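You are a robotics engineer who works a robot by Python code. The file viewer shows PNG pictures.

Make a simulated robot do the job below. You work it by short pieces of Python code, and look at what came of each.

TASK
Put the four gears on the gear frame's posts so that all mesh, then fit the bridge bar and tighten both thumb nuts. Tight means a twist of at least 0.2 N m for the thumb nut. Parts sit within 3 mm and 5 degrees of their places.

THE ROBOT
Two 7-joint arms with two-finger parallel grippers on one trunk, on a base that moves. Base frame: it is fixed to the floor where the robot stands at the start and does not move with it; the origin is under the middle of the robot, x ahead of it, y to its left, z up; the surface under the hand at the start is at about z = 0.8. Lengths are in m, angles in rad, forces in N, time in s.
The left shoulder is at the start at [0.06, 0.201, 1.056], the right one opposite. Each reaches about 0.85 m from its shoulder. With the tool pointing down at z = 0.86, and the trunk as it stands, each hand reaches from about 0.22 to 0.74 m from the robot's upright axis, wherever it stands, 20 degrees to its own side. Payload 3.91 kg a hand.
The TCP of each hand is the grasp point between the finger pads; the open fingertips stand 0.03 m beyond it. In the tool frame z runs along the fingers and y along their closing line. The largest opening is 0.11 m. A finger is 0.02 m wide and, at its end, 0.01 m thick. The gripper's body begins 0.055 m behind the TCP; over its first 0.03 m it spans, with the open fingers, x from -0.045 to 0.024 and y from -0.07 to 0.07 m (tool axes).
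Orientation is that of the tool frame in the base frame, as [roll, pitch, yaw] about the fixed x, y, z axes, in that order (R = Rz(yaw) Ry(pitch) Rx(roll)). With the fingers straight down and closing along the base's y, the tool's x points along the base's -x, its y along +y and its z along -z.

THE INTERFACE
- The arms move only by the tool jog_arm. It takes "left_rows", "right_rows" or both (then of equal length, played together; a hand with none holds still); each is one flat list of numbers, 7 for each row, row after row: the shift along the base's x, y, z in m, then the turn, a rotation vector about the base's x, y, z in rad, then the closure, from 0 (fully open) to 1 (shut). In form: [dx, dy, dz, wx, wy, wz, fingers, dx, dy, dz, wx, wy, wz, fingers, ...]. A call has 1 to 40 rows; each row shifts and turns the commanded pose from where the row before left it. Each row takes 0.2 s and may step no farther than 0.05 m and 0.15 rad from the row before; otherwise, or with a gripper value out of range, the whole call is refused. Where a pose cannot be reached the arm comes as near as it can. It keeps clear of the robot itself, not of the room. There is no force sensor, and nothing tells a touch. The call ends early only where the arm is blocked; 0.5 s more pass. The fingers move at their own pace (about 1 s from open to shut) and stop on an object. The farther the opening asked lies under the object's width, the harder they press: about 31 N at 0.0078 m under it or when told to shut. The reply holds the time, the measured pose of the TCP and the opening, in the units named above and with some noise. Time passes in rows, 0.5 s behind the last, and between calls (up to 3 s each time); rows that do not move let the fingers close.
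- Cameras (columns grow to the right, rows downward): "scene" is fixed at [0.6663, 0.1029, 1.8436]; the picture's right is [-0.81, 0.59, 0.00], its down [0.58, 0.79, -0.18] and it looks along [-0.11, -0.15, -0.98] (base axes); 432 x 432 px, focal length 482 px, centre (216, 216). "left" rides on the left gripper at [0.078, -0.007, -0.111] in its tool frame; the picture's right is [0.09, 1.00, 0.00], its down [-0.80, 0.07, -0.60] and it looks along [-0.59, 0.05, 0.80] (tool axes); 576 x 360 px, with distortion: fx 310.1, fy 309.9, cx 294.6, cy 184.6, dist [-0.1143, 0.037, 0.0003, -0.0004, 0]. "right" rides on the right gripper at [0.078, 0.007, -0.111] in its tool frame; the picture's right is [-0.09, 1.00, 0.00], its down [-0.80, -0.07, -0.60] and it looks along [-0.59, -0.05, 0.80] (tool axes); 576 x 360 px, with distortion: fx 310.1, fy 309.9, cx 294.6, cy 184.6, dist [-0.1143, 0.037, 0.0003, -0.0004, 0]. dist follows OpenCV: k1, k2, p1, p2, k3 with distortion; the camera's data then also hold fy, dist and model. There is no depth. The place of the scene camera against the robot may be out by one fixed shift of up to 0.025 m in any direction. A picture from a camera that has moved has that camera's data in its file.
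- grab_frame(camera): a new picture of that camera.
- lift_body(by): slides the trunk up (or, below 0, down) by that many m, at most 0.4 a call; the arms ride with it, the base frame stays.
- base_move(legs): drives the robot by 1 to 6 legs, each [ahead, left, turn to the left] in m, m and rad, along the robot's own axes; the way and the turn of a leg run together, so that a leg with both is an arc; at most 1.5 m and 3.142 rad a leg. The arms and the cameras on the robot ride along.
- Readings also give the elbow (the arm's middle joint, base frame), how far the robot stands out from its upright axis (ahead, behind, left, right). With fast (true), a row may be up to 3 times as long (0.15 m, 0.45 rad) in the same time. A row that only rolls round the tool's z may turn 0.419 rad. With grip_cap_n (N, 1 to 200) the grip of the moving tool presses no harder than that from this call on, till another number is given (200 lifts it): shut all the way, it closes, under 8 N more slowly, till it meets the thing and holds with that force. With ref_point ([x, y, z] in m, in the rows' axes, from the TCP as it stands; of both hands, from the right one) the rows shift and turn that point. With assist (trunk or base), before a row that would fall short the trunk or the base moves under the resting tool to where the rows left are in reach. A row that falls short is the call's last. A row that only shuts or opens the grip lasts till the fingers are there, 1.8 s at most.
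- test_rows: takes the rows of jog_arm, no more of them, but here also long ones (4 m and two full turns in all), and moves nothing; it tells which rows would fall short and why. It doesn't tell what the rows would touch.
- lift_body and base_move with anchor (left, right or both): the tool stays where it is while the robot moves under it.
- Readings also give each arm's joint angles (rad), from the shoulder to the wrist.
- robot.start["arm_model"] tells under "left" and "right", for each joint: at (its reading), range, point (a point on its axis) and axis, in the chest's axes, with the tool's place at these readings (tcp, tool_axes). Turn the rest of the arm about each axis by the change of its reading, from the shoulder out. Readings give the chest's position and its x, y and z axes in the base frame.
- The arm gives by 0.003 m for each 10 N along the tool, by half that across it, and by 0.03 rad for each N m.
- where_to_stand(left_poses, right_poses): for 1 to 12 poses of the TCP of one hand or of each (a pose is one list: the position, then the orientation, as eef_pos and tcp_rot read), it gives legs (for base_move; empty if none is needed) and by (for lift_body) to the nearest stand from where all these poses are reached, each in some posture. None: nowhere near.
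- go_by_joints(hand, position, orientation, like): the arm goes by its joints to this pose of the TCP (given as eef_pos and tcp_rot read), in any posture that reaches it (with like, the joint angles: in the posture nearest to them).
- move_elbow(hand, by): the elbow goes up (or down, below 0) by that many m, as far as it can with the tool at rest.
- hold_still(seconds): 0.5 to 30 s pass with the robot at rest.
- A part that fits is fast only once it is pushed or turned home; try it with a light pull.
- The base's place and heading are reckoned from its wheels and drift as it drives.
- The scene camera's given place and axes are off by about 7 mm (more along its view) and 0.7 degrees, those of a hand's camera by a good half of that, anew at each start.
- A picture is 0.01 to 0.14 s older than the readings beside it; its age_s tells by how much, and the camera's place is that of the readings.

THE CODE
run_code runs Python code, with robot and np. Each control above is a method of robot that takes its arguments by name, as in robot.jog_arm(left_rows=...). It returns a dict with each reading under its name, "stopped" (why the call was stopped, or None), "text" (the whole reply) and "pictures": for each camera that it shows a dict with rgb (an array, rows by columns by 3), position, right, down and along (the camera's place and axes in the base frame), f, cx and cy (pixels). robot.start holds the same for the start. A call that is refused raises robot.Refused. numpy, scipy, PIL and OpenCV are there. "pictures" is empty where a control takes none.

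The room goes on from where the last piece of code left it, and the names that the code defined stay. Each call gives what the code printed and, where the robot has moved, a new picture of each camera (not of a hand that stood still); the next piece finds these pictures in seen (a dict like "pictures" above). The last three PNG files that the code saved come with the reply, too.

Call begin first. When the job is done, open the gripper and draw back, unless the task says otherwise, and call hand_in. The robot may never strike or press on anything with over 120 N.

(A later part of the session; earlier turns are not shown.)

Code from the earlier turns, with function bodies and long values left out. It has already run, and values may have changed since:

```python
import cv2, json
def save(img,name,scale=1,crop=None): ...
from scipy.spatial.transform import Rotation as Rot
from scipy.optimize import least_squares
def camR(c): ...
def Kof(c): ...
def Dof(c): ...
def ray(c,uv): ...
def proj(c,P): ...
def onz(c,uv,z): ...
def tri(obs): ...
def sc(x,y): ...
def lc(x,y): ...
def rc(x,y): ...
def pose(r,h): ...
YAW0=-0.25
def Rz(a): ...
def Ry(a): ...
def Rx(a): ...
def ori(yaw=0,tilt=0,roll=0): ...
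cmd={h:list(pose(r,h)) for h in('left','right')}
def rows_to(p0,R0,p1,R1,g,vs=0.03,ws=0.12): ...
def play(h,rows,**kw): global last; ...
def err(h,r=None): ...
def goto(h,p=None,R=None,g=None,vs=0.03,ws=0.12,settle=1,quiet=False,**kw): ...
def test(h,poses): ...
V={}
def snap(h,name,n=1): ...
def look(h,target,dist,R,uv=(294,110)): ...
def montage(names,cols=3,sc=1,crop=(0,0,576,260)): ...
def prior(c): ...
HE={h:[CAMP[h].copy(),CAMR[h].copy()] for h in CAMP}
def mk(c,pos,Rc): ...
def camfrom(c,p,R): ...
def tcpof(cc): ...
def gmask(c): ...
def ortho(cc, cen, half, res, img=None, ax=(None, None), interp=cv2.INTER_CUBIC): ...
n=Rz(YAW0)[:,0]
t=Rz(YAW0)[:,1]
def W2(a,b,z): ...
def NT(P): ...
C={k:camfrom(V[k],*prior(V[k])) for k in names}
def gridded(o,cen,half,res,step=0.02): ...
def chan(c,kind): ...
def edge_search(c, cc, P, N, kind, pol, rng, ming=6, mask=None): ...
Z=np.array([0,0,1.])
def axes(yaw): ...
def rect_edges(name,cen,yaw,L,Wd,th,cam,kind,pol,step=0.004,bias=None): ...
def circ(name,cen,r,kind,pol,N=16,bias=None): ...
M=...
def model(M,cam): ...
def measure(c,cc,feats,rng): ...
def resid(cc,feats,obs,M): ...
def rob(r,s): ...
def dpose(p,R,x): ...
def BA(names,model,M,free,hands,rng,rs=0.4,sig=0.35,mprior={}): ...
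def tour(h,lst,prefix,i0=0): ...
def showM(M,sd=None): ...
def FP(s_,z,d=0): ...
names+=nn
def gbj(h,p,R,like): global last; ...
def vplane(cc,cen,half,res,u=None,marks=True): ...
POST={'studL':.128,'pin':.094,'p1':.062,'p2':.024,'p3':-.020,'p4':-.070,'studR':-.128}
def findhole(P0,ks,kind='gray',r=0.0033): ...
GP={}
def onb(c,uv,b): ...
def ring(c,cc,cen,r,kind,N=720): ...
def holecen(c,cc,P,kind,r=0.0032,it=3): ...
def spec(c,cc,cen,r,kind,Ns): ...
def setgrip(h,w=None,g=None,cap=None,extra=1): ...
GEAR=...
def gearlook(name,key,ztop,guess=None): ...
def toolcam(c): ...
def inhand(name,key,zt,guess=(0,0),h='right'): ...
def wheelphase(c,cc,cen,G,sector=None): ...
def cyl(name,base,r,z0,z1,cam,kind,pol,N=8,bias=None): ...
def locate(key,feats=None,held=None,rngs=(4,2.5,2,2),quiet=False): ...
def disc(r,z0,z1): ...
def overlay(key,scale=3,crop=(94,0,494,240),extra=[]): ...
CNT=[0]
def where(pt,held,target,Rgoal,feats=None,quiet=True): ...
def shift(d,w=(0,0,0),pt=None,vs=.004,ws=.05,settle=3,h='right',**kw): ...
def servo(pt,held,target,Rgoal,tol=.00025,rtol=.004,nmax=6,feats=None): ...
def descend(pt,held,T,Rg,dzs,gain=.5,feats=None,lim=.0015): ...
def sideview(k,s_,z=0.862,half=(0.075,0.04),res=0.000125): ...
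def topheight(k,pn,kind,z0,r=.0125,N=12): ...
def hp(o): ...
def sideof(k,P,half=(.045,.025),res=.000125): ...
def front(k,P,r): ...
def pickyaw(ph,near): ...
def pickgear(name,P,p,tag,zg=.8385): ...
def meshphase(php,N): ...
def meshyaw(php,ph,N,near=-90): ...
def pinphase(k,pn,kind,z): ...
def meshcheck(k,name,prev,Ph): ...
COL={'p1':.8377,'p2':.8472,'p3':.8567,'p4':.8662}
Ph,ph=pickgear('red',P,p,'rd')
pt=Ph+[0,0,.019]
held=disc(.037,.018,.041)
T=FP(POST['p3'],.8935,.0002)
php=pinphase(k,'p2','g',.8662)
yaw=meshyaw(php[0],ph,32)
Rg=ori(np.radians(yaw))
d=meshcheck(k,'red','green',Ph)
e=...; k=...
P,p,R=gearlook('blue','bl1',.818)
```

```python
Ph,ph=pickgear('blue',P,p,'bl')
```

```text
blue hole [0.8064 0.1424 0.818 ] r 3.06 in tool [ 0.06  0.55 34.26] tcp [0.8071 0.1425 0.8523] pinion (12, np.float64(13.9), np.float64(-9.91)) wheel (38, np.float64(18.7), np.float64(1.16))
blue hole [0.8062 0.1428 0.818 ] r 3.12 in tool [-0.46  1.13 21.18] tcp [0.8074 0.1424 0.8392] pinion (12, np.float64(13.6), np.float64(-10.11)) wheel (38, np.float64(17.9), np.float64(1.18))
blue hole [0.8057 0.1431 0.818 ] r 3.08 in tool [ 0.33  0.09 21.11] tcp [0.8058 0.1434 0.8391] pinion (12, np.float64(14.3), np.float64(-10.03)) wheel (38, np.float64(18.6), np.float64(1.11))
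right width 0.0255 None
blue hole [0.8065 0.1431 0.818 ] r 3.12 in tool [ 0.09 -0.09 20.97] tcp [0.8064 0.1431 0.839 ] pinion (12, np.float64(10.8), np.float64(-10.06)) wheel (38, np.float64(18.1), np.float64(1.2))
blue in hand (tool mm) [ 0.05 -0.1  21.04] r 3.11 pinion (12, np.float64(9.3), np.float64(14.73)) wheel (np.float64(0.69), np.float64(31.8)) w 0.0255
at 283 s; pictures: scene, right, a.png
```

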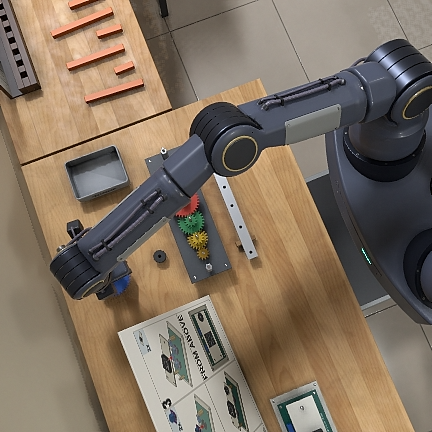

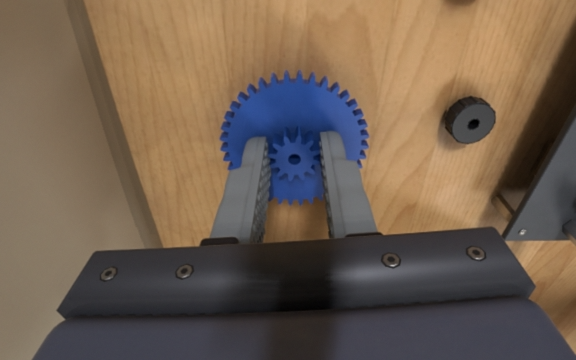

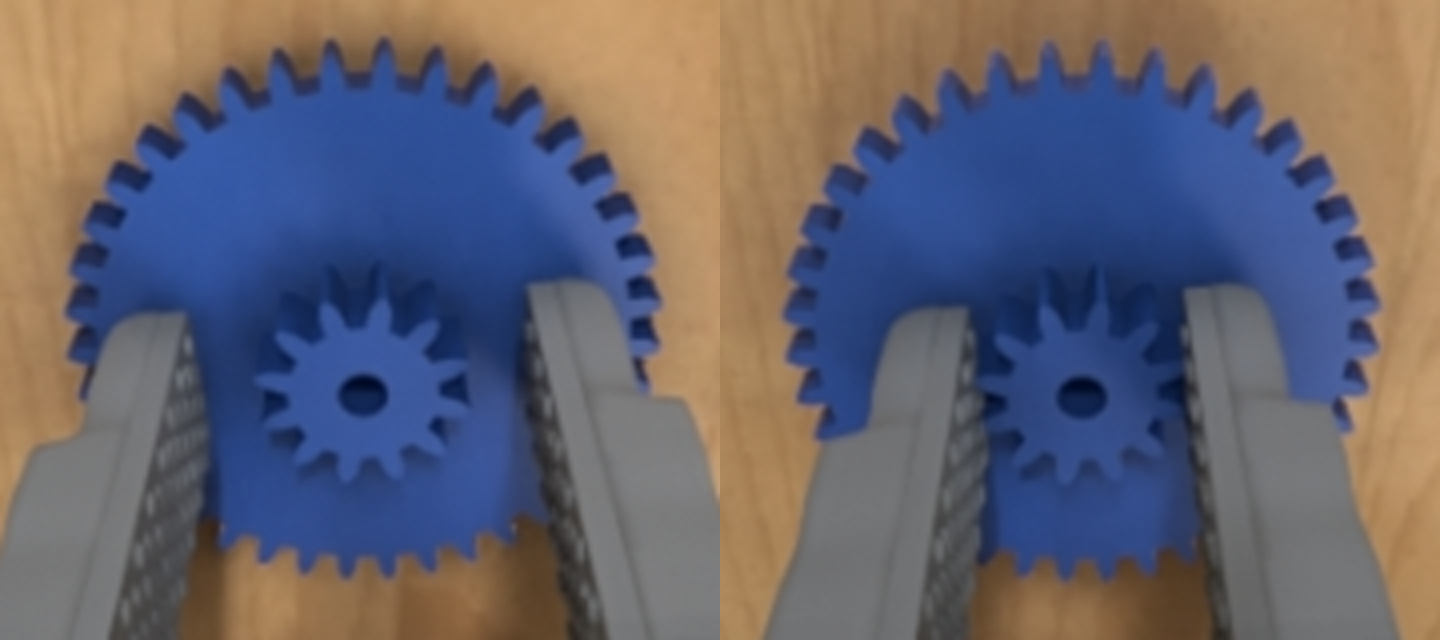

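```python
goto('right',np.r_[(cmd['right'][0]-.02*t-.01*n)[:2],.96],vs=.02,quiet=True)
goto('right',W2(.70,.03,.99),quiet=True)
goto('right',W2(.64,.02,.99),ori(0),quiet=True)
pt=Ph+[0,0,.019];held=disc(.043,.018,.041);T=FP(POST['p4'],.8935,.0002)
goto('right',T+[0,0,.99-.8935],ori(-np.pi/2),quiet=True)
goto('right',T+[0,0,pt[2]+.02],vs=.012,settle=3)
e,w,k=where(pt,held,T,ori(-np.pi/2),quiet=False)
php=pinphase(k,'p3','r',.8757);print(php);yaw=meshyaw(php[0],ph,38);print(yaw)
Rg=ori(np.radians(yaw));goto('right',None,Rg,quiet=True)
e,w,k=servo(pt,held,T+[0,0,.004],Rg,rtol=.006)
print(inhand('blue','bl6',Ph[2]));meshcheck(k,'blue','red',Ph)
save(overlay(k,3),'a.png')
```

```text
right at [0.5883, -0.1461, 0.953] err mm [-1.6 -0.4 -0.5] mrad [-1.5  6.2 -2.8] w 0.0255 q [-0.251, 0.548, -0.344, 1.676, -0.218, 0.944, 1.662]
k69 n 114 med 0.09 dx [-0.83  0.37 -0.56 -0.08 -0.22  0.15] sd [0.13 0.15 0.13 0.82 0.84 0.62] ['plate0', 'plate1', 'bar0', 'bar1', 'h0', 'h1', 'h2']
k69 err ntz mm [-2.55 -0.37 19.19] rot [-3.   3.3 -2.2] tcp z - cmd -0.81 w 0.0255
(np.float64(-14.31), np.float64(0.64))
-91.94412140733823
k70 err ntz mm [-1.8   0.27 14.75] rot [-6.  -1.8  0.5] tcp z - cmd -1.25 w 0.0255
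k71 err ntz mm [-0.18 -0.3   0.87] rot [ 0.2 -3.   0.7] tcp z - cmd -0.38 w 0.0255
k72 err ntz mm [ 0.81 -0.01  0.11] rot [ 0.3 -2.5  0.4] tcp z - cmd -0.27 w 0.0255
k73 err ntz mm [-0.37  0.05 -0.06] rot [-0.1 -2.2  0.4] tcp z - cmd -0.36 w 0.0255
k74 err ntz mm [-0.35  0.04 -0.08] rot [-0.1 -2.2  0.5] tcp z - cmd -0.43 w 0.0255
k75 err ntz mm [-0.35  0.06 -0.07] rot [-0.  -2.1  0.5] tcp z - cmd -0.48 w 0.0255
blue in hand (tool mm) [ 0.08 -0.07 21.04] r 3.04 pinion (12, np.float64(21.4), np.float64(-14.98)) wheel (np.float64(0.76), np.float64(28.0)) w 0.0255
(array([ 0.0001, -0.0001,  0.021 ]), np.float64(0.76))
wheel (np.float64(3.52), np.float64(26.9)) prev pinion (np.float64(-14.43), np.float64(0.61)) prev wheel (np.float64(-1.42), np.float64(3.2)) turn by 0.0
at 300 s; pictures: scene, right, a.png
```

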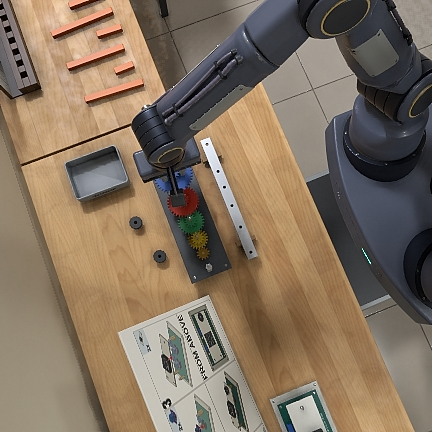

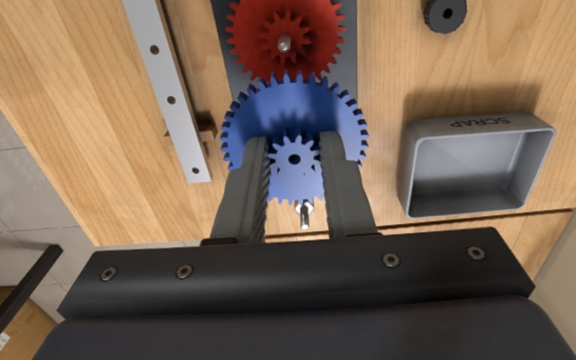

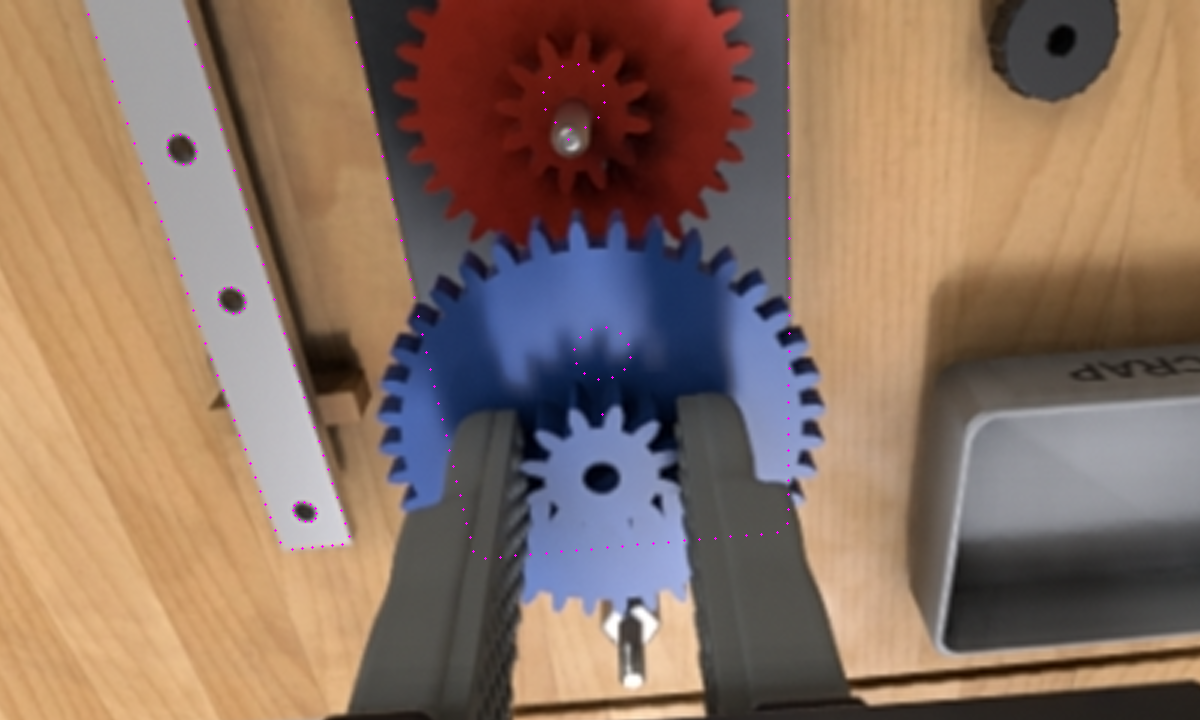

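```python
e,w,k=descend(pt,held,T,Rg,[.003,.002,.002,.003,.004,.005],lim=.002,gain=.3)
d=meshcheck(k,'blue','red',Ph)
if e[2]<-.013 and abs(d)<.5:
    e,w,k=descend(pt,held,T,Rg,[.002,.002,.003,.003,.001,.001,.001],lim=.0017,gain=.3)
save(overlay(k,5,(194,0,394,180)),'a.png')
```

```text
k76 err ntz mm [-0.35  0.06  3.91] rot [-0.  -2.1  0.5] tcp z - cmd -0.49 w 0.0255
k77 err ntz mm [ 0.48  0.22 -0.03] rot [ 0.  -2.1  1. ] tcp z - cmd -1.43 w 0.0255
k78 err ntz mm [-0.24  0.1  -1.71] rot [-0.3 -1.9  0.9] tcp z - cmd -1.11 w 0.0255
k79 err ntz mm [-0.4  -0.34 -3.28] rot [ 1.1  3.7 -0.4] tcp z - cmd -0.68 w 0.0255
k80 err ntz mm [-0.2  -0.19 -6.26] rot [0.7 3.8 0.5] tcp z - cmd -0.67 w 0.0255
k81 err ntz mm [ -0.17  -0.27 -10.14] rot [0.7 3.9 0.1] tcp z - cmd -0.55 w 0.0255
k82 err ntz mm [ -0.15  -0.62 -16.  ] rot [2.7 4.1 0.6] tcp z - cmd -1.41 w 0.0255
wheel (np.float64(3.55), np.float64(21.8)) prev pinion (np.float64(-14.16), np.float64(0.62)) prev wheel (np.float64(-1.66), np.float64(3.9)) turn by -0.11
k83 err ntz mm [ -0.14  -0.61 -16.01] rot [2.7 4.1 0.6] tcp z - cmd -1.41 w 0.0255
k84 err ntz mm [ -0.48  -0.45 -17.63] rot [2.9 3.4 0.1] tcp z - cmd -1.03 w 0.0255
k85 err ntz mm [ -0.26  -0.22 -19.27] rot [0.  3.4 0.4] tcp z - cmd -0.67 w 0.0255
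k86 err ntz mm [ -0.25  -0.27 -22.2 ] rot [0.7 4.1 0.3] tcp z - cmd -0.60 w 0.0255
k87 err ntz mm [ -0.26  -0.28 -25.69] rot [0.7 3.7 0.2] tcp z - cmd -1.09 w 0.0255
k88 err ntz mm [ -0.24  -0.3  -26.17] rot [0.6 3.6 0.1] tcp z - cmd -0.58 w 0.0255
k89 err ntz mm [ -0.15  -0.24 -27.22] rot [2.2 5.9 0.5] tcp z - cmd -0.62 w 0.0255
k90 err ntz mm [ -0.15  -0.31 -27.81] rot [2.3 6.3 0.3] tcp z - cmd -0.21 w 0.0255
at 314 s; pictures: scene, right, a.png
```

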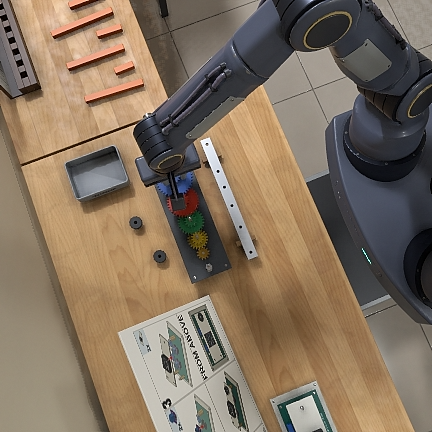

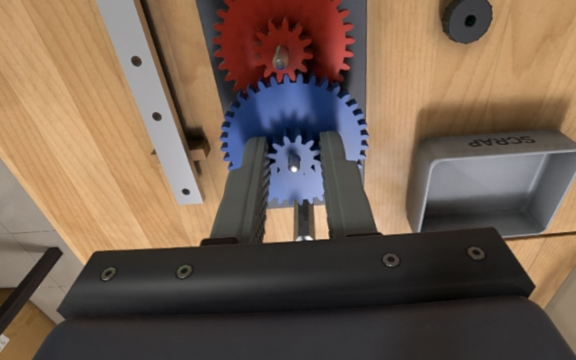

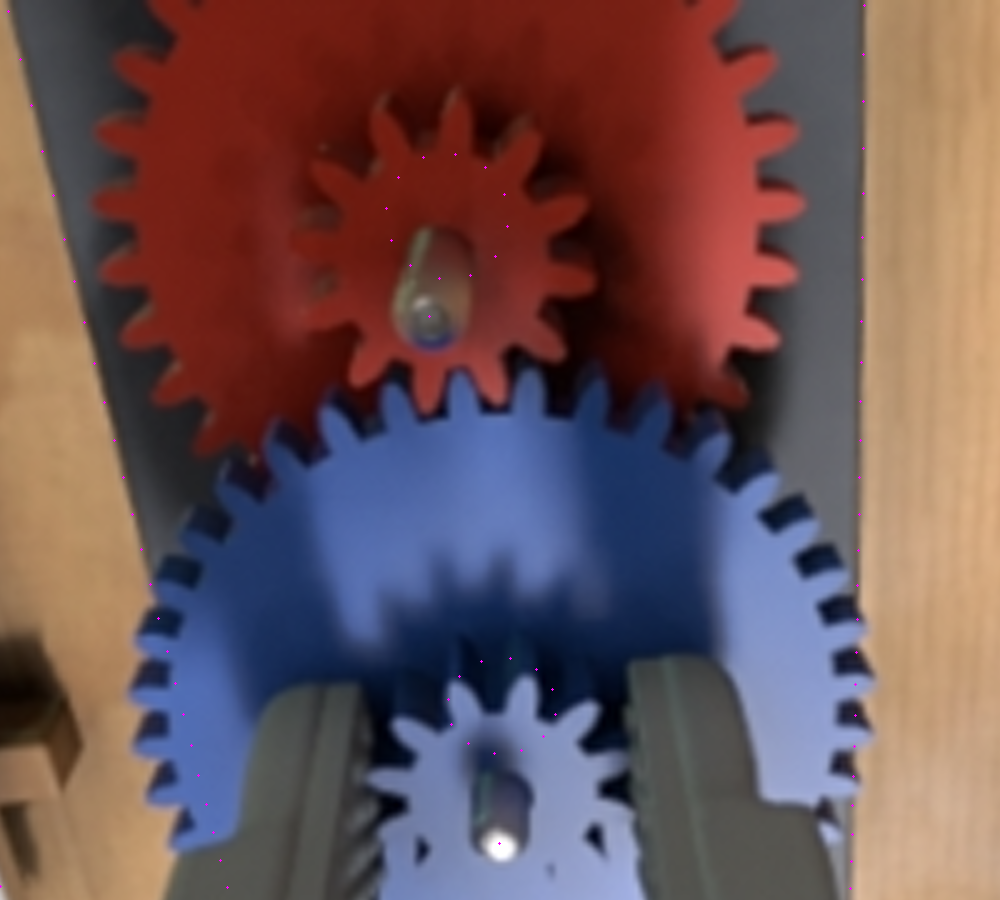

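```python
shift([0,0,.0005]);setgrip('right',0.042)
goto('right',cmd['right'][0]+[0,0,.07],vs=.015,settle=3,quiet=True)
setgrip('right',0.11)
lst=[(FP(-.05,.97),ori(-np.pi/2)),(FP(0,.97),ori(-np.pi/2)),(FP(.05,.97),ori(-np.pi/2))]
R=ori(0,.3);lst.append((look('right',FP(0,.85,-.03),.33,R,(294,85)),R))
R=ori(0,-.3);lst.append((look('right',FP(0,.85,-.03),.29,R,(294,60)),R))
lst+=[(W2(.56,.075,.97),ori(np.pi/2)),(W2(.514,.075,.95),ori(np.pi/2))]
print([NT(p) for p,R in lst])
nb=tour('right',lst,'t')
for k in nb: locate(k,quiet=True)
for k in nb[:5]: print(k,[topheight(k,GEAR[g]['post'],GEAR[g]['hk'],COL[GEAR[g]['post']]+.019) for g in GEAR])
save(np.vstack([cv2.resize(V[k]['rgb'][0:190,100:480],None,fx=4,fy=4,interpolation=cv2.INTER_CUBIC) for k in('t3','t4')]),'a.png')
```

```text
right width 0.0419 None
right width 0.1099 None
[array([0.6077, 0.0248, 0.97  ]), array([0.6084, 0.0748, 0.97  ]), array([0.6091, 0.1248, 0.97  ]), array([0.6124, 0.0784, 1.0507]), array([0.5336, 0.0754, 1.0138]), array([0.56 , 0.075, 0.97 ]), array([0.514, 0.075, 0.95 ])]
t0 [0.607  0.0234 0.9694] [-0.311, 0.534, -0.349, 1.667, -0.216, 0.979, 1.703]
t1 [0.6072 0.0748 0.9695] [-0.408, 0.576, -0.332, 1.66, -0.206, 0.983, 1.817]
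t2 [0.6082 0.1251 0.9688] [-0.497, 0.634, -0.314, 1.628, -0.19, 0.993, 1.918]
t3 [0.6106 0.0788 1.0511] [-0.157, 0.642, 0.077, 1.265, -0.302, 1.62, 0.326]
t4 [0.5309 0.0736 1.0141] [-0.248, 0.173, 0.042, 2.093, -0.621, 0.77, 0.668]
t5 [0.5567 0.0742 0.9701] [0.017, 0.452, 0.264, 1.845, -0.546, 1.012, -1.014]
t6 [0.5125 0.0746 0.9504] [0.016, 0.387, 0.255, 2.026, -0.567, 0.906, -0.951]
t0 [(np.float64(0.8572), np.float64(0.2), np.float64(-4.75)), (np.float64(0.865), np.float64(0.21), np.float64(8.57)), (np.float64(0.875), np.float64(0.68), np.float64(-14.52)), (np.float64(0.8842), np.float64(0.6), np.float64(12.99))]
t1 [(np.float64(0.8602), np.float64(0.38), np.float64(-6.84)), (np.float64(0.8652), np.float64(0.68), np.float64(-14.54)), (np.float64(0.875), np.float64(0.59), np.float64(-14.44)), (np.float64(0.884), np.float64(0.52), np.float64(12.65))]
t2 [(np.float64(0.8574), np.float64(0.7), np.float64(-6.69)), (np.float64(0.8652), np.float64(0.62), np.float64(-14.57)), (np.float64(0.8747), np.float64(0.61), np.float64(-14.86)), (np.float64(0.8834), np.float64(0.43), np.float64(12.34))]
t3 [(np.float64(0.8564), np.float64(0.67), np.float64(-7.1)), (np.float64(0.8657), np.float64(0.69), np.float64(-14.57)), (np.float64(0.877), np.float64(0.69), np.float64(-14.56)), (np.float64(0.8854), np.float64(0.62), np.float64(13.21))]
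t4 [(np.float64(0.857), np.float64(0.67), np.float64(-5.83)), (np.float64(0.8662), np.float64(0.53), np.float64(-14.52)), (np.float64(0.8754), np.float64(0.49), np.float64(-14.89)), (np.float64(0.8844), np.float64(0.45), np.float64(13.01))]
at 332 s; pictures: scene, right, a.png
```

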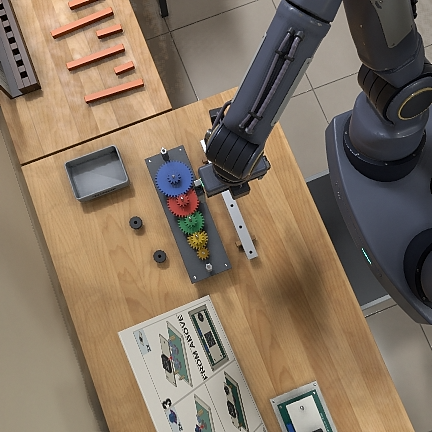

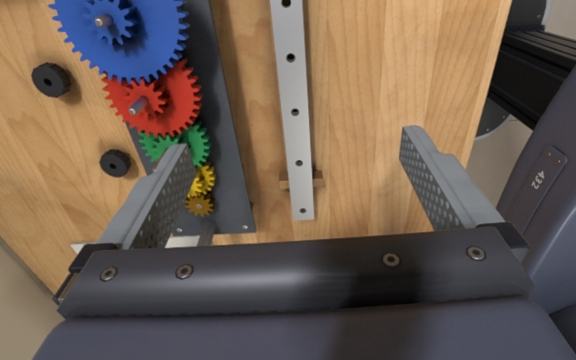

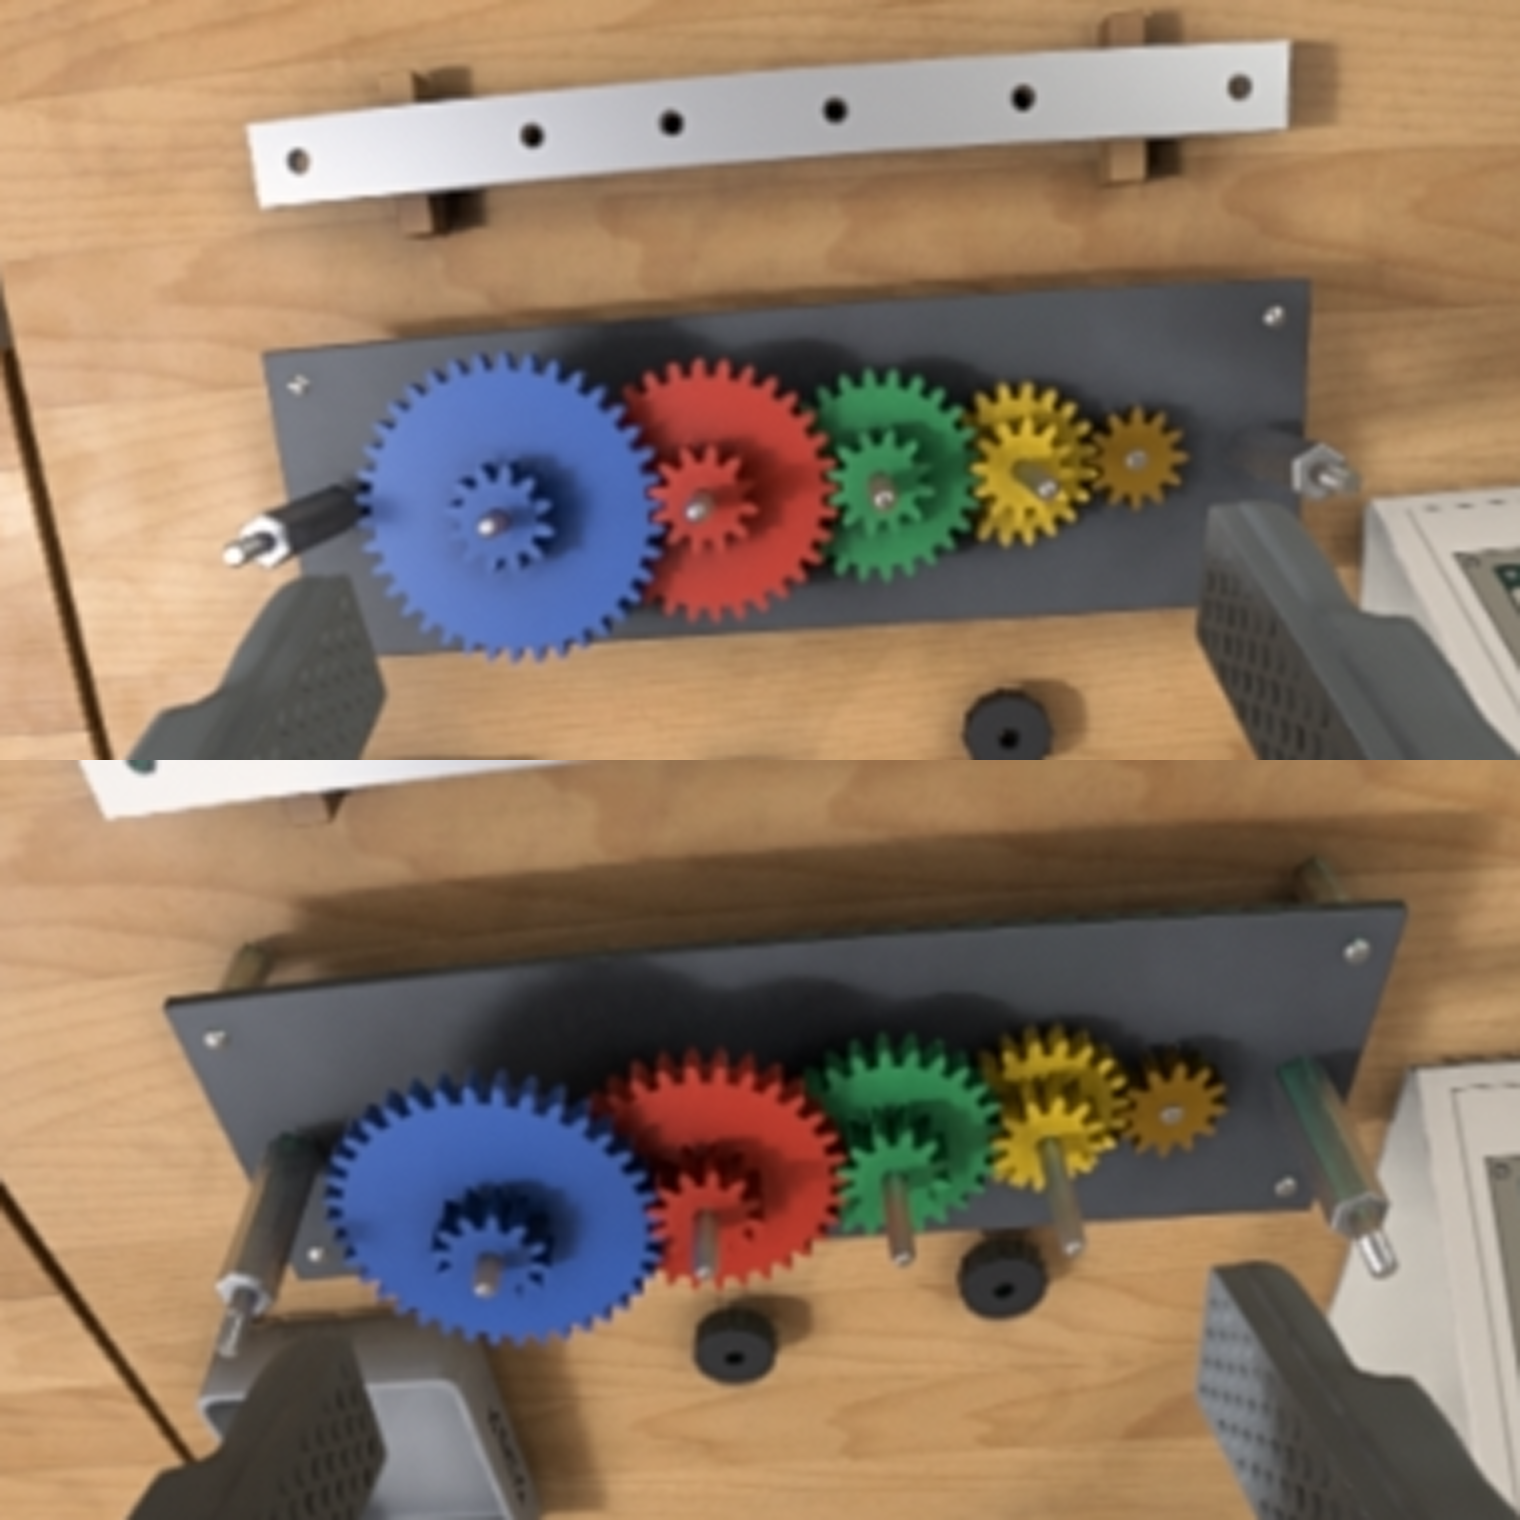

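```python
locate('f110')
ims=[vplane(C[k],FP(s_,.897),(.012,.018),.0001) for k,s_ in [('s1',.128),('s0',.128),('t4',.128),('s2',-.128),('s3',-.128),('t4',-.128)]]
for o in ims: o[::5,120]=(0,255,255)
bc=W2(M['ba'],M['bb'],M['bz']);ba_,bb_=axes(M['byaw'])
row2=[vplane(C['f110'],bc-ba_*.011+bb_*s_-[0,0,.008],(.036,.018),.0001) for s_ in(0.0,-.10)]
r1=np.hstack(ims);r2=np.hstack(row2);r2=np.pad(r2,((0,0),(0,r1.shape[1]-r2.shape[1]),(0,0)))
tops=[]
for k,s_,z in [('k23',.128,.908),('k17',.128,.908),('v16',.128,.908),('v17',-.128,.908),('v24',-.128,.908),('t3',-.128,.908)]:
    o=ortho(C[k],FP(s_,z),.012,.0001);cv2.circle(o,(120,120),30,(255,0,255),1);tops.append(o)
save(np.vstack([r1,r2,np.hstack(tops)]),'a.png')
# nut landmarks
NUT={}
for nm in('nutL','nutR'):
    obs=[];rs=[]
    for k in names+nb+['k%d'%i for i in range(1,91,4)]:
        cc=C[k];P0=GP[nm];uv=proj(cc,P0);d=cc['position']-P0
        if not(12<uv[0]<564 and 12<uv[1]<340) or not gmask(V[k])[int(uv[1]),int(uv[0])] or np.linalg.norm(d)>.34 or d[2]<.7*np.linalg.norm(d): continue
        try: P,r=holecen(V[k],cc,P0,'gray',.003)
        except Exception: continue
        if .002<r<.004: obs.append((cc,proj(cc,P)));rs.append(r)
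    P,e=tri(obs);e=np.linalg.norm(e,axis=1);P,e2=tri([o for o,x in zip(obs,e) if x<.4]);NUT[nm]=P;print(nm,NT(P)*1000,len(obs),len(e2),np.median(e),np.median(rs))
```

```text
f110 n 152 med 0.09 dx [ 0.3  -0.5  -0.51 -0.27 -0.   -0.08] sd [0.21 0.19 0.26 0.73 0.82 0.6 ] ['plate1', 'plate3', 'bar0', 'bar1', 'h0', 'h1', 'h2', 'h3', 'h4']
nutL [697.7787 136.8155 816.5855] 13 12 0.14142135623730953 0.0033548796999770705
nutR [720.1125  48.8321 815.763 ] 21 17 0.14142135623730953 0.003299872603642432
at 332 s; pictures: a.png
```

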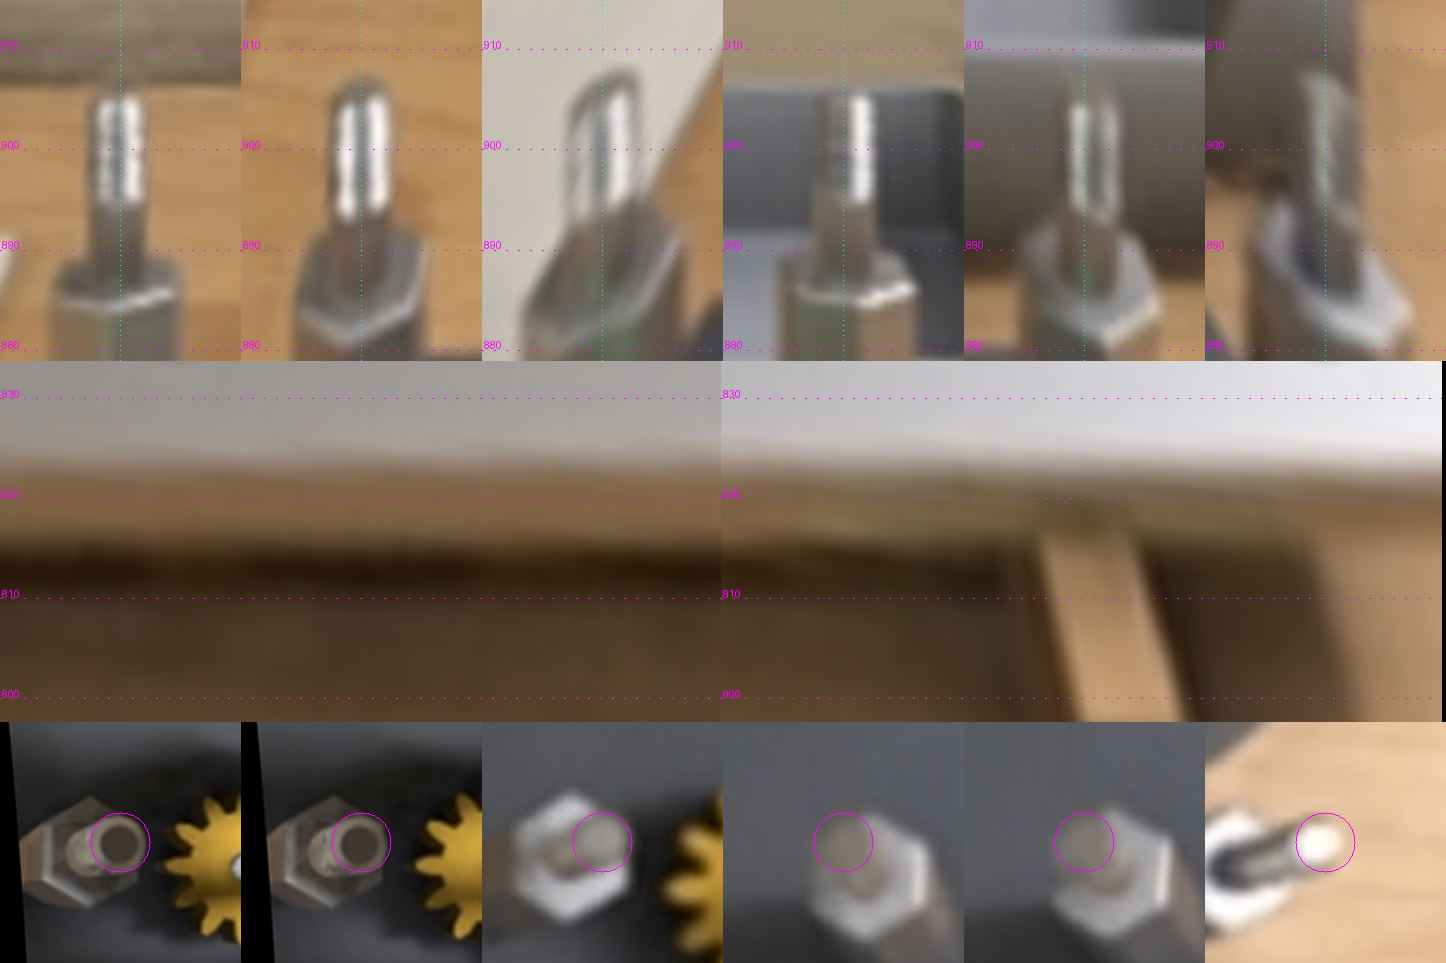

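```python
M['nbias']=0.
def nutfeat(which=('nutL','nutR')):
    f=[]
    for nm in which: f+=circ('h'+nm,NUT[nm],.0033,'gray',1,24,'nbias')
    return f
def platefeat(cam): return rect_edges('plate',W2(M['pa'],M['pb'],M['pz']),M['pyaw'],M['pL'],M['pW'],M['pth'],cam,'r',1,(90,24),'pbias')
def framefeat(cam): return platefeat(cam)+nutfeat()
def allfeat(cam): return model(M,cam)+nutfeat()
for k in('t0','t1','t2','k40'):
    a=locate(k,allfeat,quiet=True);b=locate(k,framefeat);print((NT(b[0]-a[0])*1000).round(2),(Rot.from_matrix(b[1]@a[1].T).as_rotvec()*1000).round(1));locate(k,allfeat,quiet=True)
setgrip('right',0.042)
Rg=ori(np.pi/2+M['byaw']);BC=W2(M['ba'],M['bb'],M['bz'])
goto('right',BC+[0,0,.05],Rg,vs=.015,settle=3)
e,w,k=servo(np.zeros(3),None,BC+[0,0,.038],Rg,tol=.0005,rtol=.004,nmax=3,feats=allfeat)
```

```text
t0 n 138 med 0.14 dx [-0.72 -0.19 -0.08  0.73  0.07 -1.05] sd [0.12 0.15 0.11 0.82 0.75 0.48] ['plate0', 'plate1', 'plate3', 'hnutR']
[0.01 0.13 0.6 ] [ 1.2  0.9 -0.5]
t1 n 170 med 0.12 dx [-1.11 -0.27  0.56  0.21  0.32 -1.7 ] sd [0.11 0.16 0.12 0.76 0.73 0.4 ] ['plate0', 'plate1', 'plate3', 'hnutR']
[0.02 0.17 0.76] [ 1.7  0.7 -0.4]
t2 n 162 med 0.1 dx [-0.31 -0.13  0.12 -0.42  0.5  -1.58] sd [0.12 0.15 0.12 0.82 0.81 0.38] ['plate0', 'plate1', 'hnutL']
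[0.17 0.16 0.88] [ 0.6  2.  -0. ]
k40 n 97 med 0.09 dx [-0.26 -0.31 -0.37  0.71  0.51 -0.34] sd [0.07 0.11 0.08 0.74 0.77 0.58] ['plate0', 'plate1', 'hnutL', 'hnutR']
[-0.01  0.07  0.33] [ 0.9  0.8 -0.3]
right width 0.0426 None
right at [0.5131, -0.0566, 0.8737] err mm [-3.1 -2.1 -0.1] mrad [ 1.  -4.  -4.3] w 0.0426 q [0.007, 0.565, 0.147, 2.086, -0.728, 0.668, -0.817]
k91 err ntz mm [-2.75 -1.88 12.1 ] rot [ 3.2 -4.4 -2.6] tcp z - cmd 0.10 w 0.0426
k92 err ntz mm [-0.12  0.45  0.13] rot [ 1.7 -4.4  5.5] tcp z - cmd 0.23 w 0.0426
k93 err ntz mm [0.24 0.09 0.02] rot [-3.4  7.8 -3.3] tcp z - cmd 0.24 w 0.0426
at 339 s; pictures: scene, right
```

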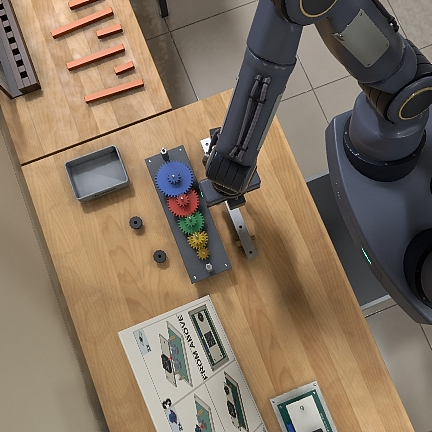

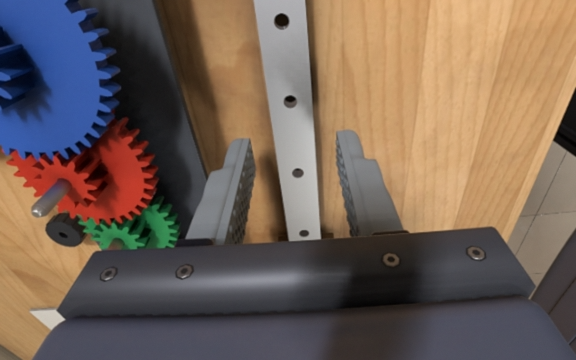

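```python
shift([0,0,-.019],vs=.006)
e,w,k=servo(np.zeros(3),None,BC+[0,0,.019],Rg,tol=.0005,rtol=.004,nmax=4,feats=allfeat)
setgrip('right',g=1,cap=25,extra=3)
e,w,k=where(np.zeros(3),None,BC+[0,0,.019],Rg,feats=allfeat,quiet=False)
p,R=tcpof(C[k]);print('bar top centre in tool',R.T@(BC-p)*1000,'bar axes in tool',R.T@axes(M['byaw'])[1],R.T@Z)
BARH=(R.T@(BC-p),R.T@np.c_[axes(M['byaw'])[0],axes(M['byaw'])[1],Z]);kb0=k
def barfeat(pb,Rb):
    f=rect_edges('bar',np.zeros(3),-YAW0,M['bL'],M['bW'],0,np.zeros(3),'b',-1,(140,6),'bbias')
    for i in range(6): f+=circ('h%d'%i,np.array([0,M['h%d'%i],0]),M['hr'],'b',1,24,'hbias')
    return [(a,pb+P@Rb.T,T@Rb.T,O@Rb.T,*r) for a,P,T,O,*r in f]
def barinhand(key,B0,sig=(1,1,.3,3,3,5),rngs=(3,2,2)):
    c=V[key];cc=mk(c,*HE['right']);x=np.zeros(6)
    m=np.ones((360,576),np.uint8);w_=c['w']/2
    for sg in(-1,1):
        P=[[x_,sg*y,z] for z,ym in((0.031,0.012),(0.0,0.02),(-0.045,0.03)) for x_ in(-.012,.012) for y in(w_-.0015,w_+ym)]
        cv2.fillConvexPoly(m,cv2.convexHull(proj(cc,P).astype(np.int32)),0)
    m[232:]=0;old=c.get('_m');c['_m']=m
    for rng in rngs:
        ob=measure(c,cc,barfeat(*dpose(*B0,x)),rng)
        sol=least_squares(lambda x:np.r_[rob(resid(cc,barfeat(*dpose(*B0,x)),ob,M),.35)/.3,x/np.array(sig)],x);x=sol.x
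    rr=resid(cc,barfeat(*dpose(*B0,x)),ob,M)
    if old is None: del c['_m']
    else: c['_m']=old
    print(key,'bar in hand: n',len(rr),'med',np.median(abs(rr)).round(2),'dx',x.round(2),'sd',np.sqrt(np.diag(np.linalg.inv(sol.jac.T@sol.jac))).round(2),list(ob))
    return dpose(*B0,x)
B1=barinhand(k,BARH)
shift([0,0,.015],vs=.004)
snap('right','b1',4);B2=barinhand('b1',B1)
```

```text
k94 err ntz mm [ 0.19  0.71 -0.92] rot [-3.2  7.3 -2.5] tcp z - cmd -0.69 w 0.0426
k95 err ntz mm [-0.87 -0.49  0.68] rot [ 1.5 -2.9 -2.6] tcp z - cmd -0.01 w 0.0426
k96 err ntz mm [ 0.31  0.13 -0.15] rot [ 1.3 -1.4  6. ] tcp z - cmd -0.16 w 0.0426
k97 err ntz mm [ 0.15  0.09 -0.39] rot [ 0.1 -0.7 -2.4] tcp z - cmd -0.51 w 0.0426
right width 0.0216 None
k98 n 95 med 0.22 dx [-1.03 -1.02  0.32  0.57 -2.99  1.64] sd [0.04 0.05 0.1  0.83 0.57 0.49] ['plate0', 'plate1', 'bar0', 'bar1', 'h1', 'h2', 'h3', 'hnutL']
k98 err ntz mm [-0.08 -0.32  0.24] rot [-2.7  1.4 -1. ] tcp z - cmd 0.13 w 0.0216
bar top centre in tool [-0.3686 -0.0981 19.2437] bar axes in tool [-1.      0.001  -0.0027] [ 0.0027  0.0014 -1.    ]
k98 bar in hand: n 139 med 0.09 dx [ 0.11  0.06 -0.41  0.26  2.15 -0.87] sd [0.05 0.02 0.1  2.97 1.87 0.48] ['bar0', 'bar1', 'h1', 'h2', 'h3']
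b1 bar in hand: n 139 med 0.1 dx [ 0.02  0.01 -0.01 -0.2   0.51 -0.05] sd [0.05 0.02 0.1  2.97 1.88 0.48] ['bar0', 'bar1', 'h1', 'h2', 'h3']
at 347 s; pictures: scene, right
```

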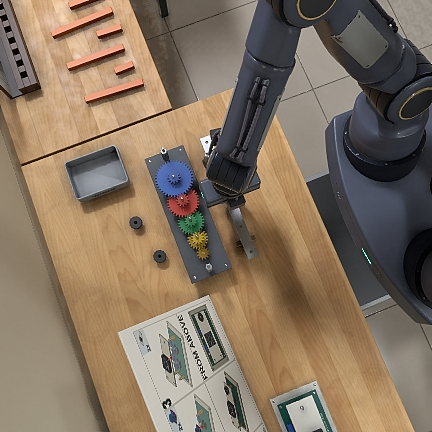

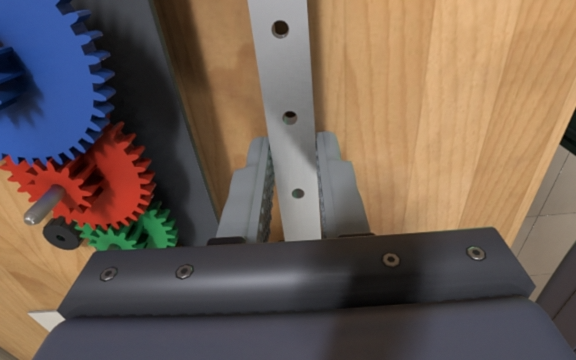

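```python
goto('right',np.r_[cmd['right'][0][:2],.975],vs=.015,quiet=True)
goto('right',W2(.52,.06,.975),ori(0),ws=.1,quiet=True)
goto('right',W2(.53,.07,.975),ori(-np.pi/2),ws=.1,quiet=True)
snap('right','b2',4);B2=barinhand('b2',B1)
# goal: bar's own +along axis points to -t (reversed), top centre over the plate's centre
fa,fb=axes(M['pyaw']);RB=np.c_[-fa,-fb,Z]
Rg=RB@B2[1].T;print(np.degrees(Rot.from_matrix(Rg@ori().T).as_rotvec()))
T=FP(0,.907,.0001);pt=B2[0]+B2[1]@[0,0,-.008]
goto('right',T+[0,0,.975-.907],Rg,vs=.02,quiet=True)
goto('right',T+[0,0,.02]-Rg@pt,Rg,vs=.01,settle=3)
held=np.array([[x,y,z] for x in(-.142,.075) for y in(-.013,.013) for z in(.018,.028)])
def occl(cam,P):
    # plate edge points hidden by the gear wheels
    hid=np.zeros(len(P),bool)
    for g,G in GEAR.items():
        for z in(COL[G['post']],COL[G['post']]+.008):
            X=cam+(P-cam)*((z-cam[2])/(P[:,2]-cam[2]))[:,None]
            hid|=np.linalg.norm((X-FP(POST[G['post']],z))[:,:2],axis=1)<G['N']/1000+.002+.003
    return hid
def platefeat(cam):
    out=[]
    for a,P,T_,O,*r in rect_edges('plate',W2(M['pa'],M['pb'],M['pz']),M['pyaw'],M['pL'],M['pW'],M['pth'],cam,'r',1,(90,24),'pbias'):
        v=~occl(cam,P)
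        if v.sum()>=3: out.append((a,P[v],T_[v],O[v],*r))
    return out
for k in('t0','t1','t2','k40'):
    a=locate(k,allfeat,quiet=True);b=locate(k,framefeat,quiet=True);print((NT(b[0]-a[0])*1000).round(2),(Rot.from_matrix(b[1]@a[1].T).as_rotvec()*1000).round(1));locate(k,allfeat,quiet=True)
e,w,k=where(pt,held,T,Rg,feats=framefeat,quiet=False)
save(overlay(k,3),'a.png')
```

```text
b2 bar in hand: n 96 med 0.18 dx [ 0.16 -0.   -0.19  0.21 -0.28 -0.49] sd [0.11 0.03 0.18 2.98 2.42 0.81] ['bar0', 'bar1', 'h1', 'h2', 'h3']
[  0.1061  -0.0762 -90.9247]
right at [0.6064, -0.0766, 0.9528] err mm [-1.7  1.4 -0.8] mrad [-2.9  0.   0.3] w 0.0216 q [-0.34, 0.592, -0.25, 1.677, -0.26, 0.948, 1.874]
[0.01 0.15 0.63] [ 1.2  0.9 -0.6]
[0.02 0.18 0.79] [ 1.5  0.9 -0.4]
[0.17 0.17 0.89] [ 0.6  2.  -0. ]
[-0.01  0.07  0.33] [ 0.9  0.8 -0.3]
k99 n 83 med 0.09 dx [-1.16  0.21  0.84  0.22  0.57  0.35] sd [0.11 0.18 0.13 0.84 0.82 0.69] ['plate0', 'plate1', 'hnutR']
k99 err ntz mm [-2.86  0.76 20.3 ] rot [-1.6  0.1  0.8] tcp z - cmd 0.30 w 0.0216
at 360 s; pictures: scene, right, a.png
```

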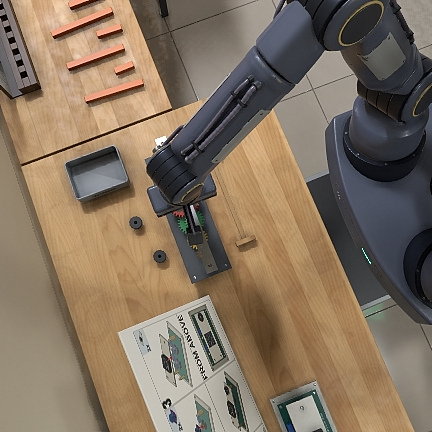

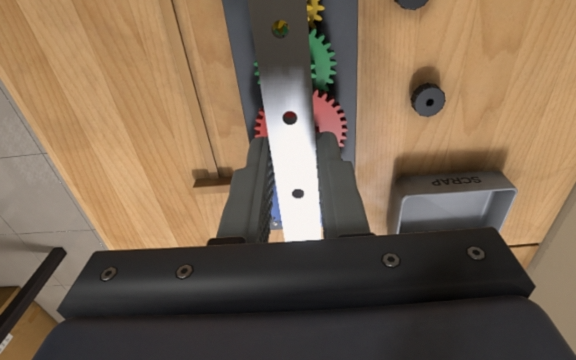

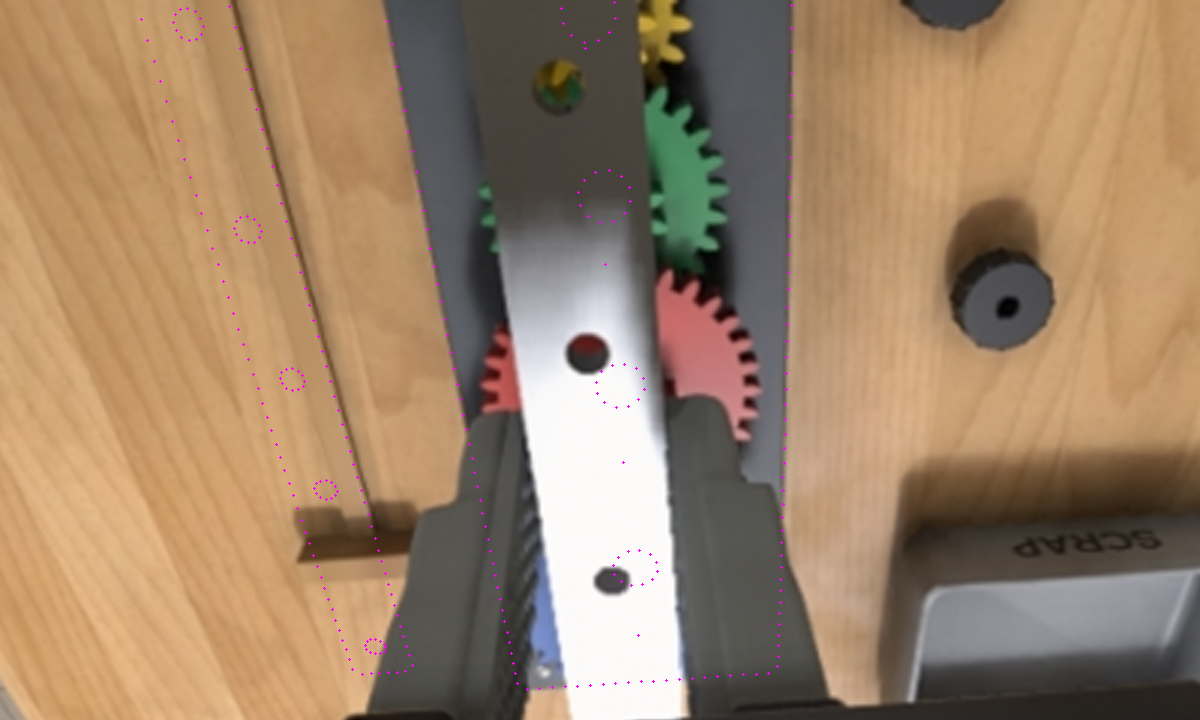

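```python
B2=barinhand('b1',B1);Rg=RB@B2[1].T;pt=B2[0]+B2[1]@[0,0,-.008]
def barwhere():
    CNT[0]+=1;k='k%d'%CNT[0];snap('right',k,3);p,Rt=locate(k,feats=framefeat,held=held,quiet=True)
    p=p-[0,0,.0005]-t*.0001
    e=p+Rt@pt-T;w=Rot.from_matrix(Rt@Rg.T).as_rotvec()
    eL=e+np.cross(w,fb*.128);eR=e-np.cross(w,fb*.128)
    print(k,'L',(NT(eL)*1000).round(2),'R',(NT(eR)*1000).round(2),'rot',(NT(w)*1000).round(1),'z-cmd %.2f'%((p[2]-cmd['right'][0][2])*1000),'read-cmd',(NT(V[k]['tcp'][0]-cmd['right'][0])*1000).round(1))
    return e,w,k,max(np.hypot(*eL[:2]),np.hypot(*eR[:2]))
e,w,k,m=barwhere()
for i in range(8):
    d=-(e-[0,0,.003])
    shift(d*(1 if i==0 else .6),-w*.5 if abs(w).max()>.0018 else (0,0,0),pt)
    e,w,k,m=barwhere()
    if m<.00035 and abs(e[2]-.003)<.001 and abs(w).max()<.004: break
B3=barinhand(k,B2)
```

```text
b1 bar in hand: n 139 med 0.1 dx [ 0.02  0.01 -0.01 -0.2   0.51 -0.05] sd [0.05 0.02 0.1  2.97 1.88 0.48] ['bar0', 'bar1', 'h1', 'h2', 'h3']
k100 L [-2.88  0.53 19.51] R [-2.8   0.53 19.71] rot [-0.8 -0.3  0.3] z-cmd -0.22 read-cmd [-2.   1.  -0.8]
k101 L [-0.63 -0.58  2.73] R [-0.5  -0.58  3.13] rot [-1.5  0.4  0.5] z-cmd -0.29 read-cmd [-2.6  0.1  0.1]
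k102 L [-0.56 -0.58  2.85] R [-0.43 -0.58  3.25] rot [-1.6  0.3  0.5] z-cmd -0.21 read-cmd [-2.8 -0.2  0.1]
k103 L [-0.54  0.54  2.73] R [-0.54  0.54  3.29] rot [-2.2 -0.  -0. ] z-cmd -0.22 read-cmd [-3.6  0.2  0.3]
k104 L [0.01 0.03 2.74] R [0.1  0.03 3.16] rot [-1.6 -0.1  0.3] z-cmd -0.27 read-cmd [-3.6 -0.3 -0. ]
k104 bar in hand: n 114 med 0.13 dx [ 0.08 -0.03 -0.08  0.14 -0.32  0.55] sd [0.06 0.03 0.12 2.97 2.17 0.6 ] ['bar0', 'bar1', 'h1', 'h2', 'h3']
at 364 s; pictures: scene, right
```

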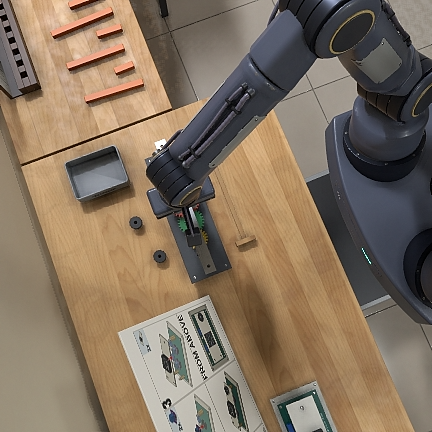

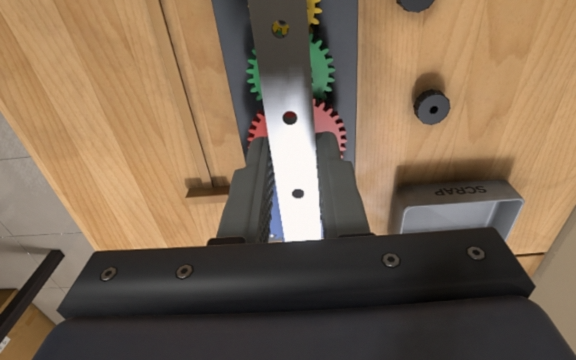

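```python
def bardown(dzs,lim=.0017,gain=.3):
    global e,w,k
    for dz in dzs:
        d=np.r_[-gain*e[:2],-dz] if np.hypot(*e[:2])>.0003 else np.array([0,0,-dz])
        r=shift(d,vs=.002);e,w,k,m=barwhere()
        Bn=barinhand(k,B2,sig=(1,1,.5,3,20,5));tilt=Rot.from_matrix(Bn[1]@B2[1].T).as_rotvec()
        if tcpof(C[k])[0][2]-.0005-cmd['right'][0][2]+.0003>lim or r['stopped'] or abs(tilt[1])>.012: print('held up or tilted');return False
    return True
ok=bardown([.002,.0015,.0015,.002,.003])
```

```text
k105 L [-0.23 -0.05  1.24] R [-0.19 -0.05  1.67] rot [-1.7 -0.1  0.1] z-cmd 0.24 read-cmd [-3.6 -0.4  0.8]
k105 bar in hand: n 115 med 0.13 dx [ 0.06 -0.03 -0.06  0.31  0.08  0.76] sd [0.07 0.03 0.13 2.97 3.01 0.61] ['bar0', 'bar1', 'h1', 'h2', 'h3']
k106 L [ 0.28 -0.49 -0.77] R [ 0.38 -0.49 -0.32] rot [-1.8 -0.1  0.4] z-cmd -0.27 read-cmd [-3.7  0.6 -0.8]
k106 bar in hand: n 115 med 0.14 dx [ 0.12 -0.01 -0.15  0.13  0.63  0.45] sd [0.07 0.03 0.14 2.97 3.14 0.64] ['bar0', 'bar1', 'h1', 'h2', 'h3']
k107 L [-0.15 -0.54 -1.77] R [-0.07 -0.54 -1.47] rot [-1.2 -0.4  0.3] z-cmd 0.16 read-cmd [-4.2 -0.7 -0.5]
k107 bar in hand: n 118 med 0.14 dx [ 0.05 -0.04 -0.04  0.25 -0.75  0.42] sd [0.07 0.03 0.13 2.97 3.   0.6 ] ['bar0', 'bar1', 'h1', 'h2', 'h3']
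k108 L [-0.13  0.43 -3.76] R [-0.06  0.42 -3.35] rot [-1.6 -0.2  0.3] z-cmd 0.22 read-cmd [-3.3  0.9  0.7]
k108 bar in hand: n 120 med 0.13 dx [-0.   -0.04  0.04  0.46 -1.66  0.4 ] sd [0.06 0.03 0.12 2.97 2.86 0.58] ['bar0', 'bar1', 'h1', 'h2', 'h3']
k109 L [ 0.23 -0.06 -6.92] R [ 0.25 -0.06 -6.53] rot [-1.5 -0.5  0.1] z-cmd 0.05 read-cmd [-3.6  0.2 -0.4]
k109 bar in hand: n 119 med 0.14 dx [ 0.02 -0.03  0.    0.31 -0.95  0.5 ] sd [0.06 0.03 0.12 2.97 2.76 0.58] ['bar0', 'bar1', 'h1', 'h2', 'h3']
at 369 s; pictures: scene, right
```

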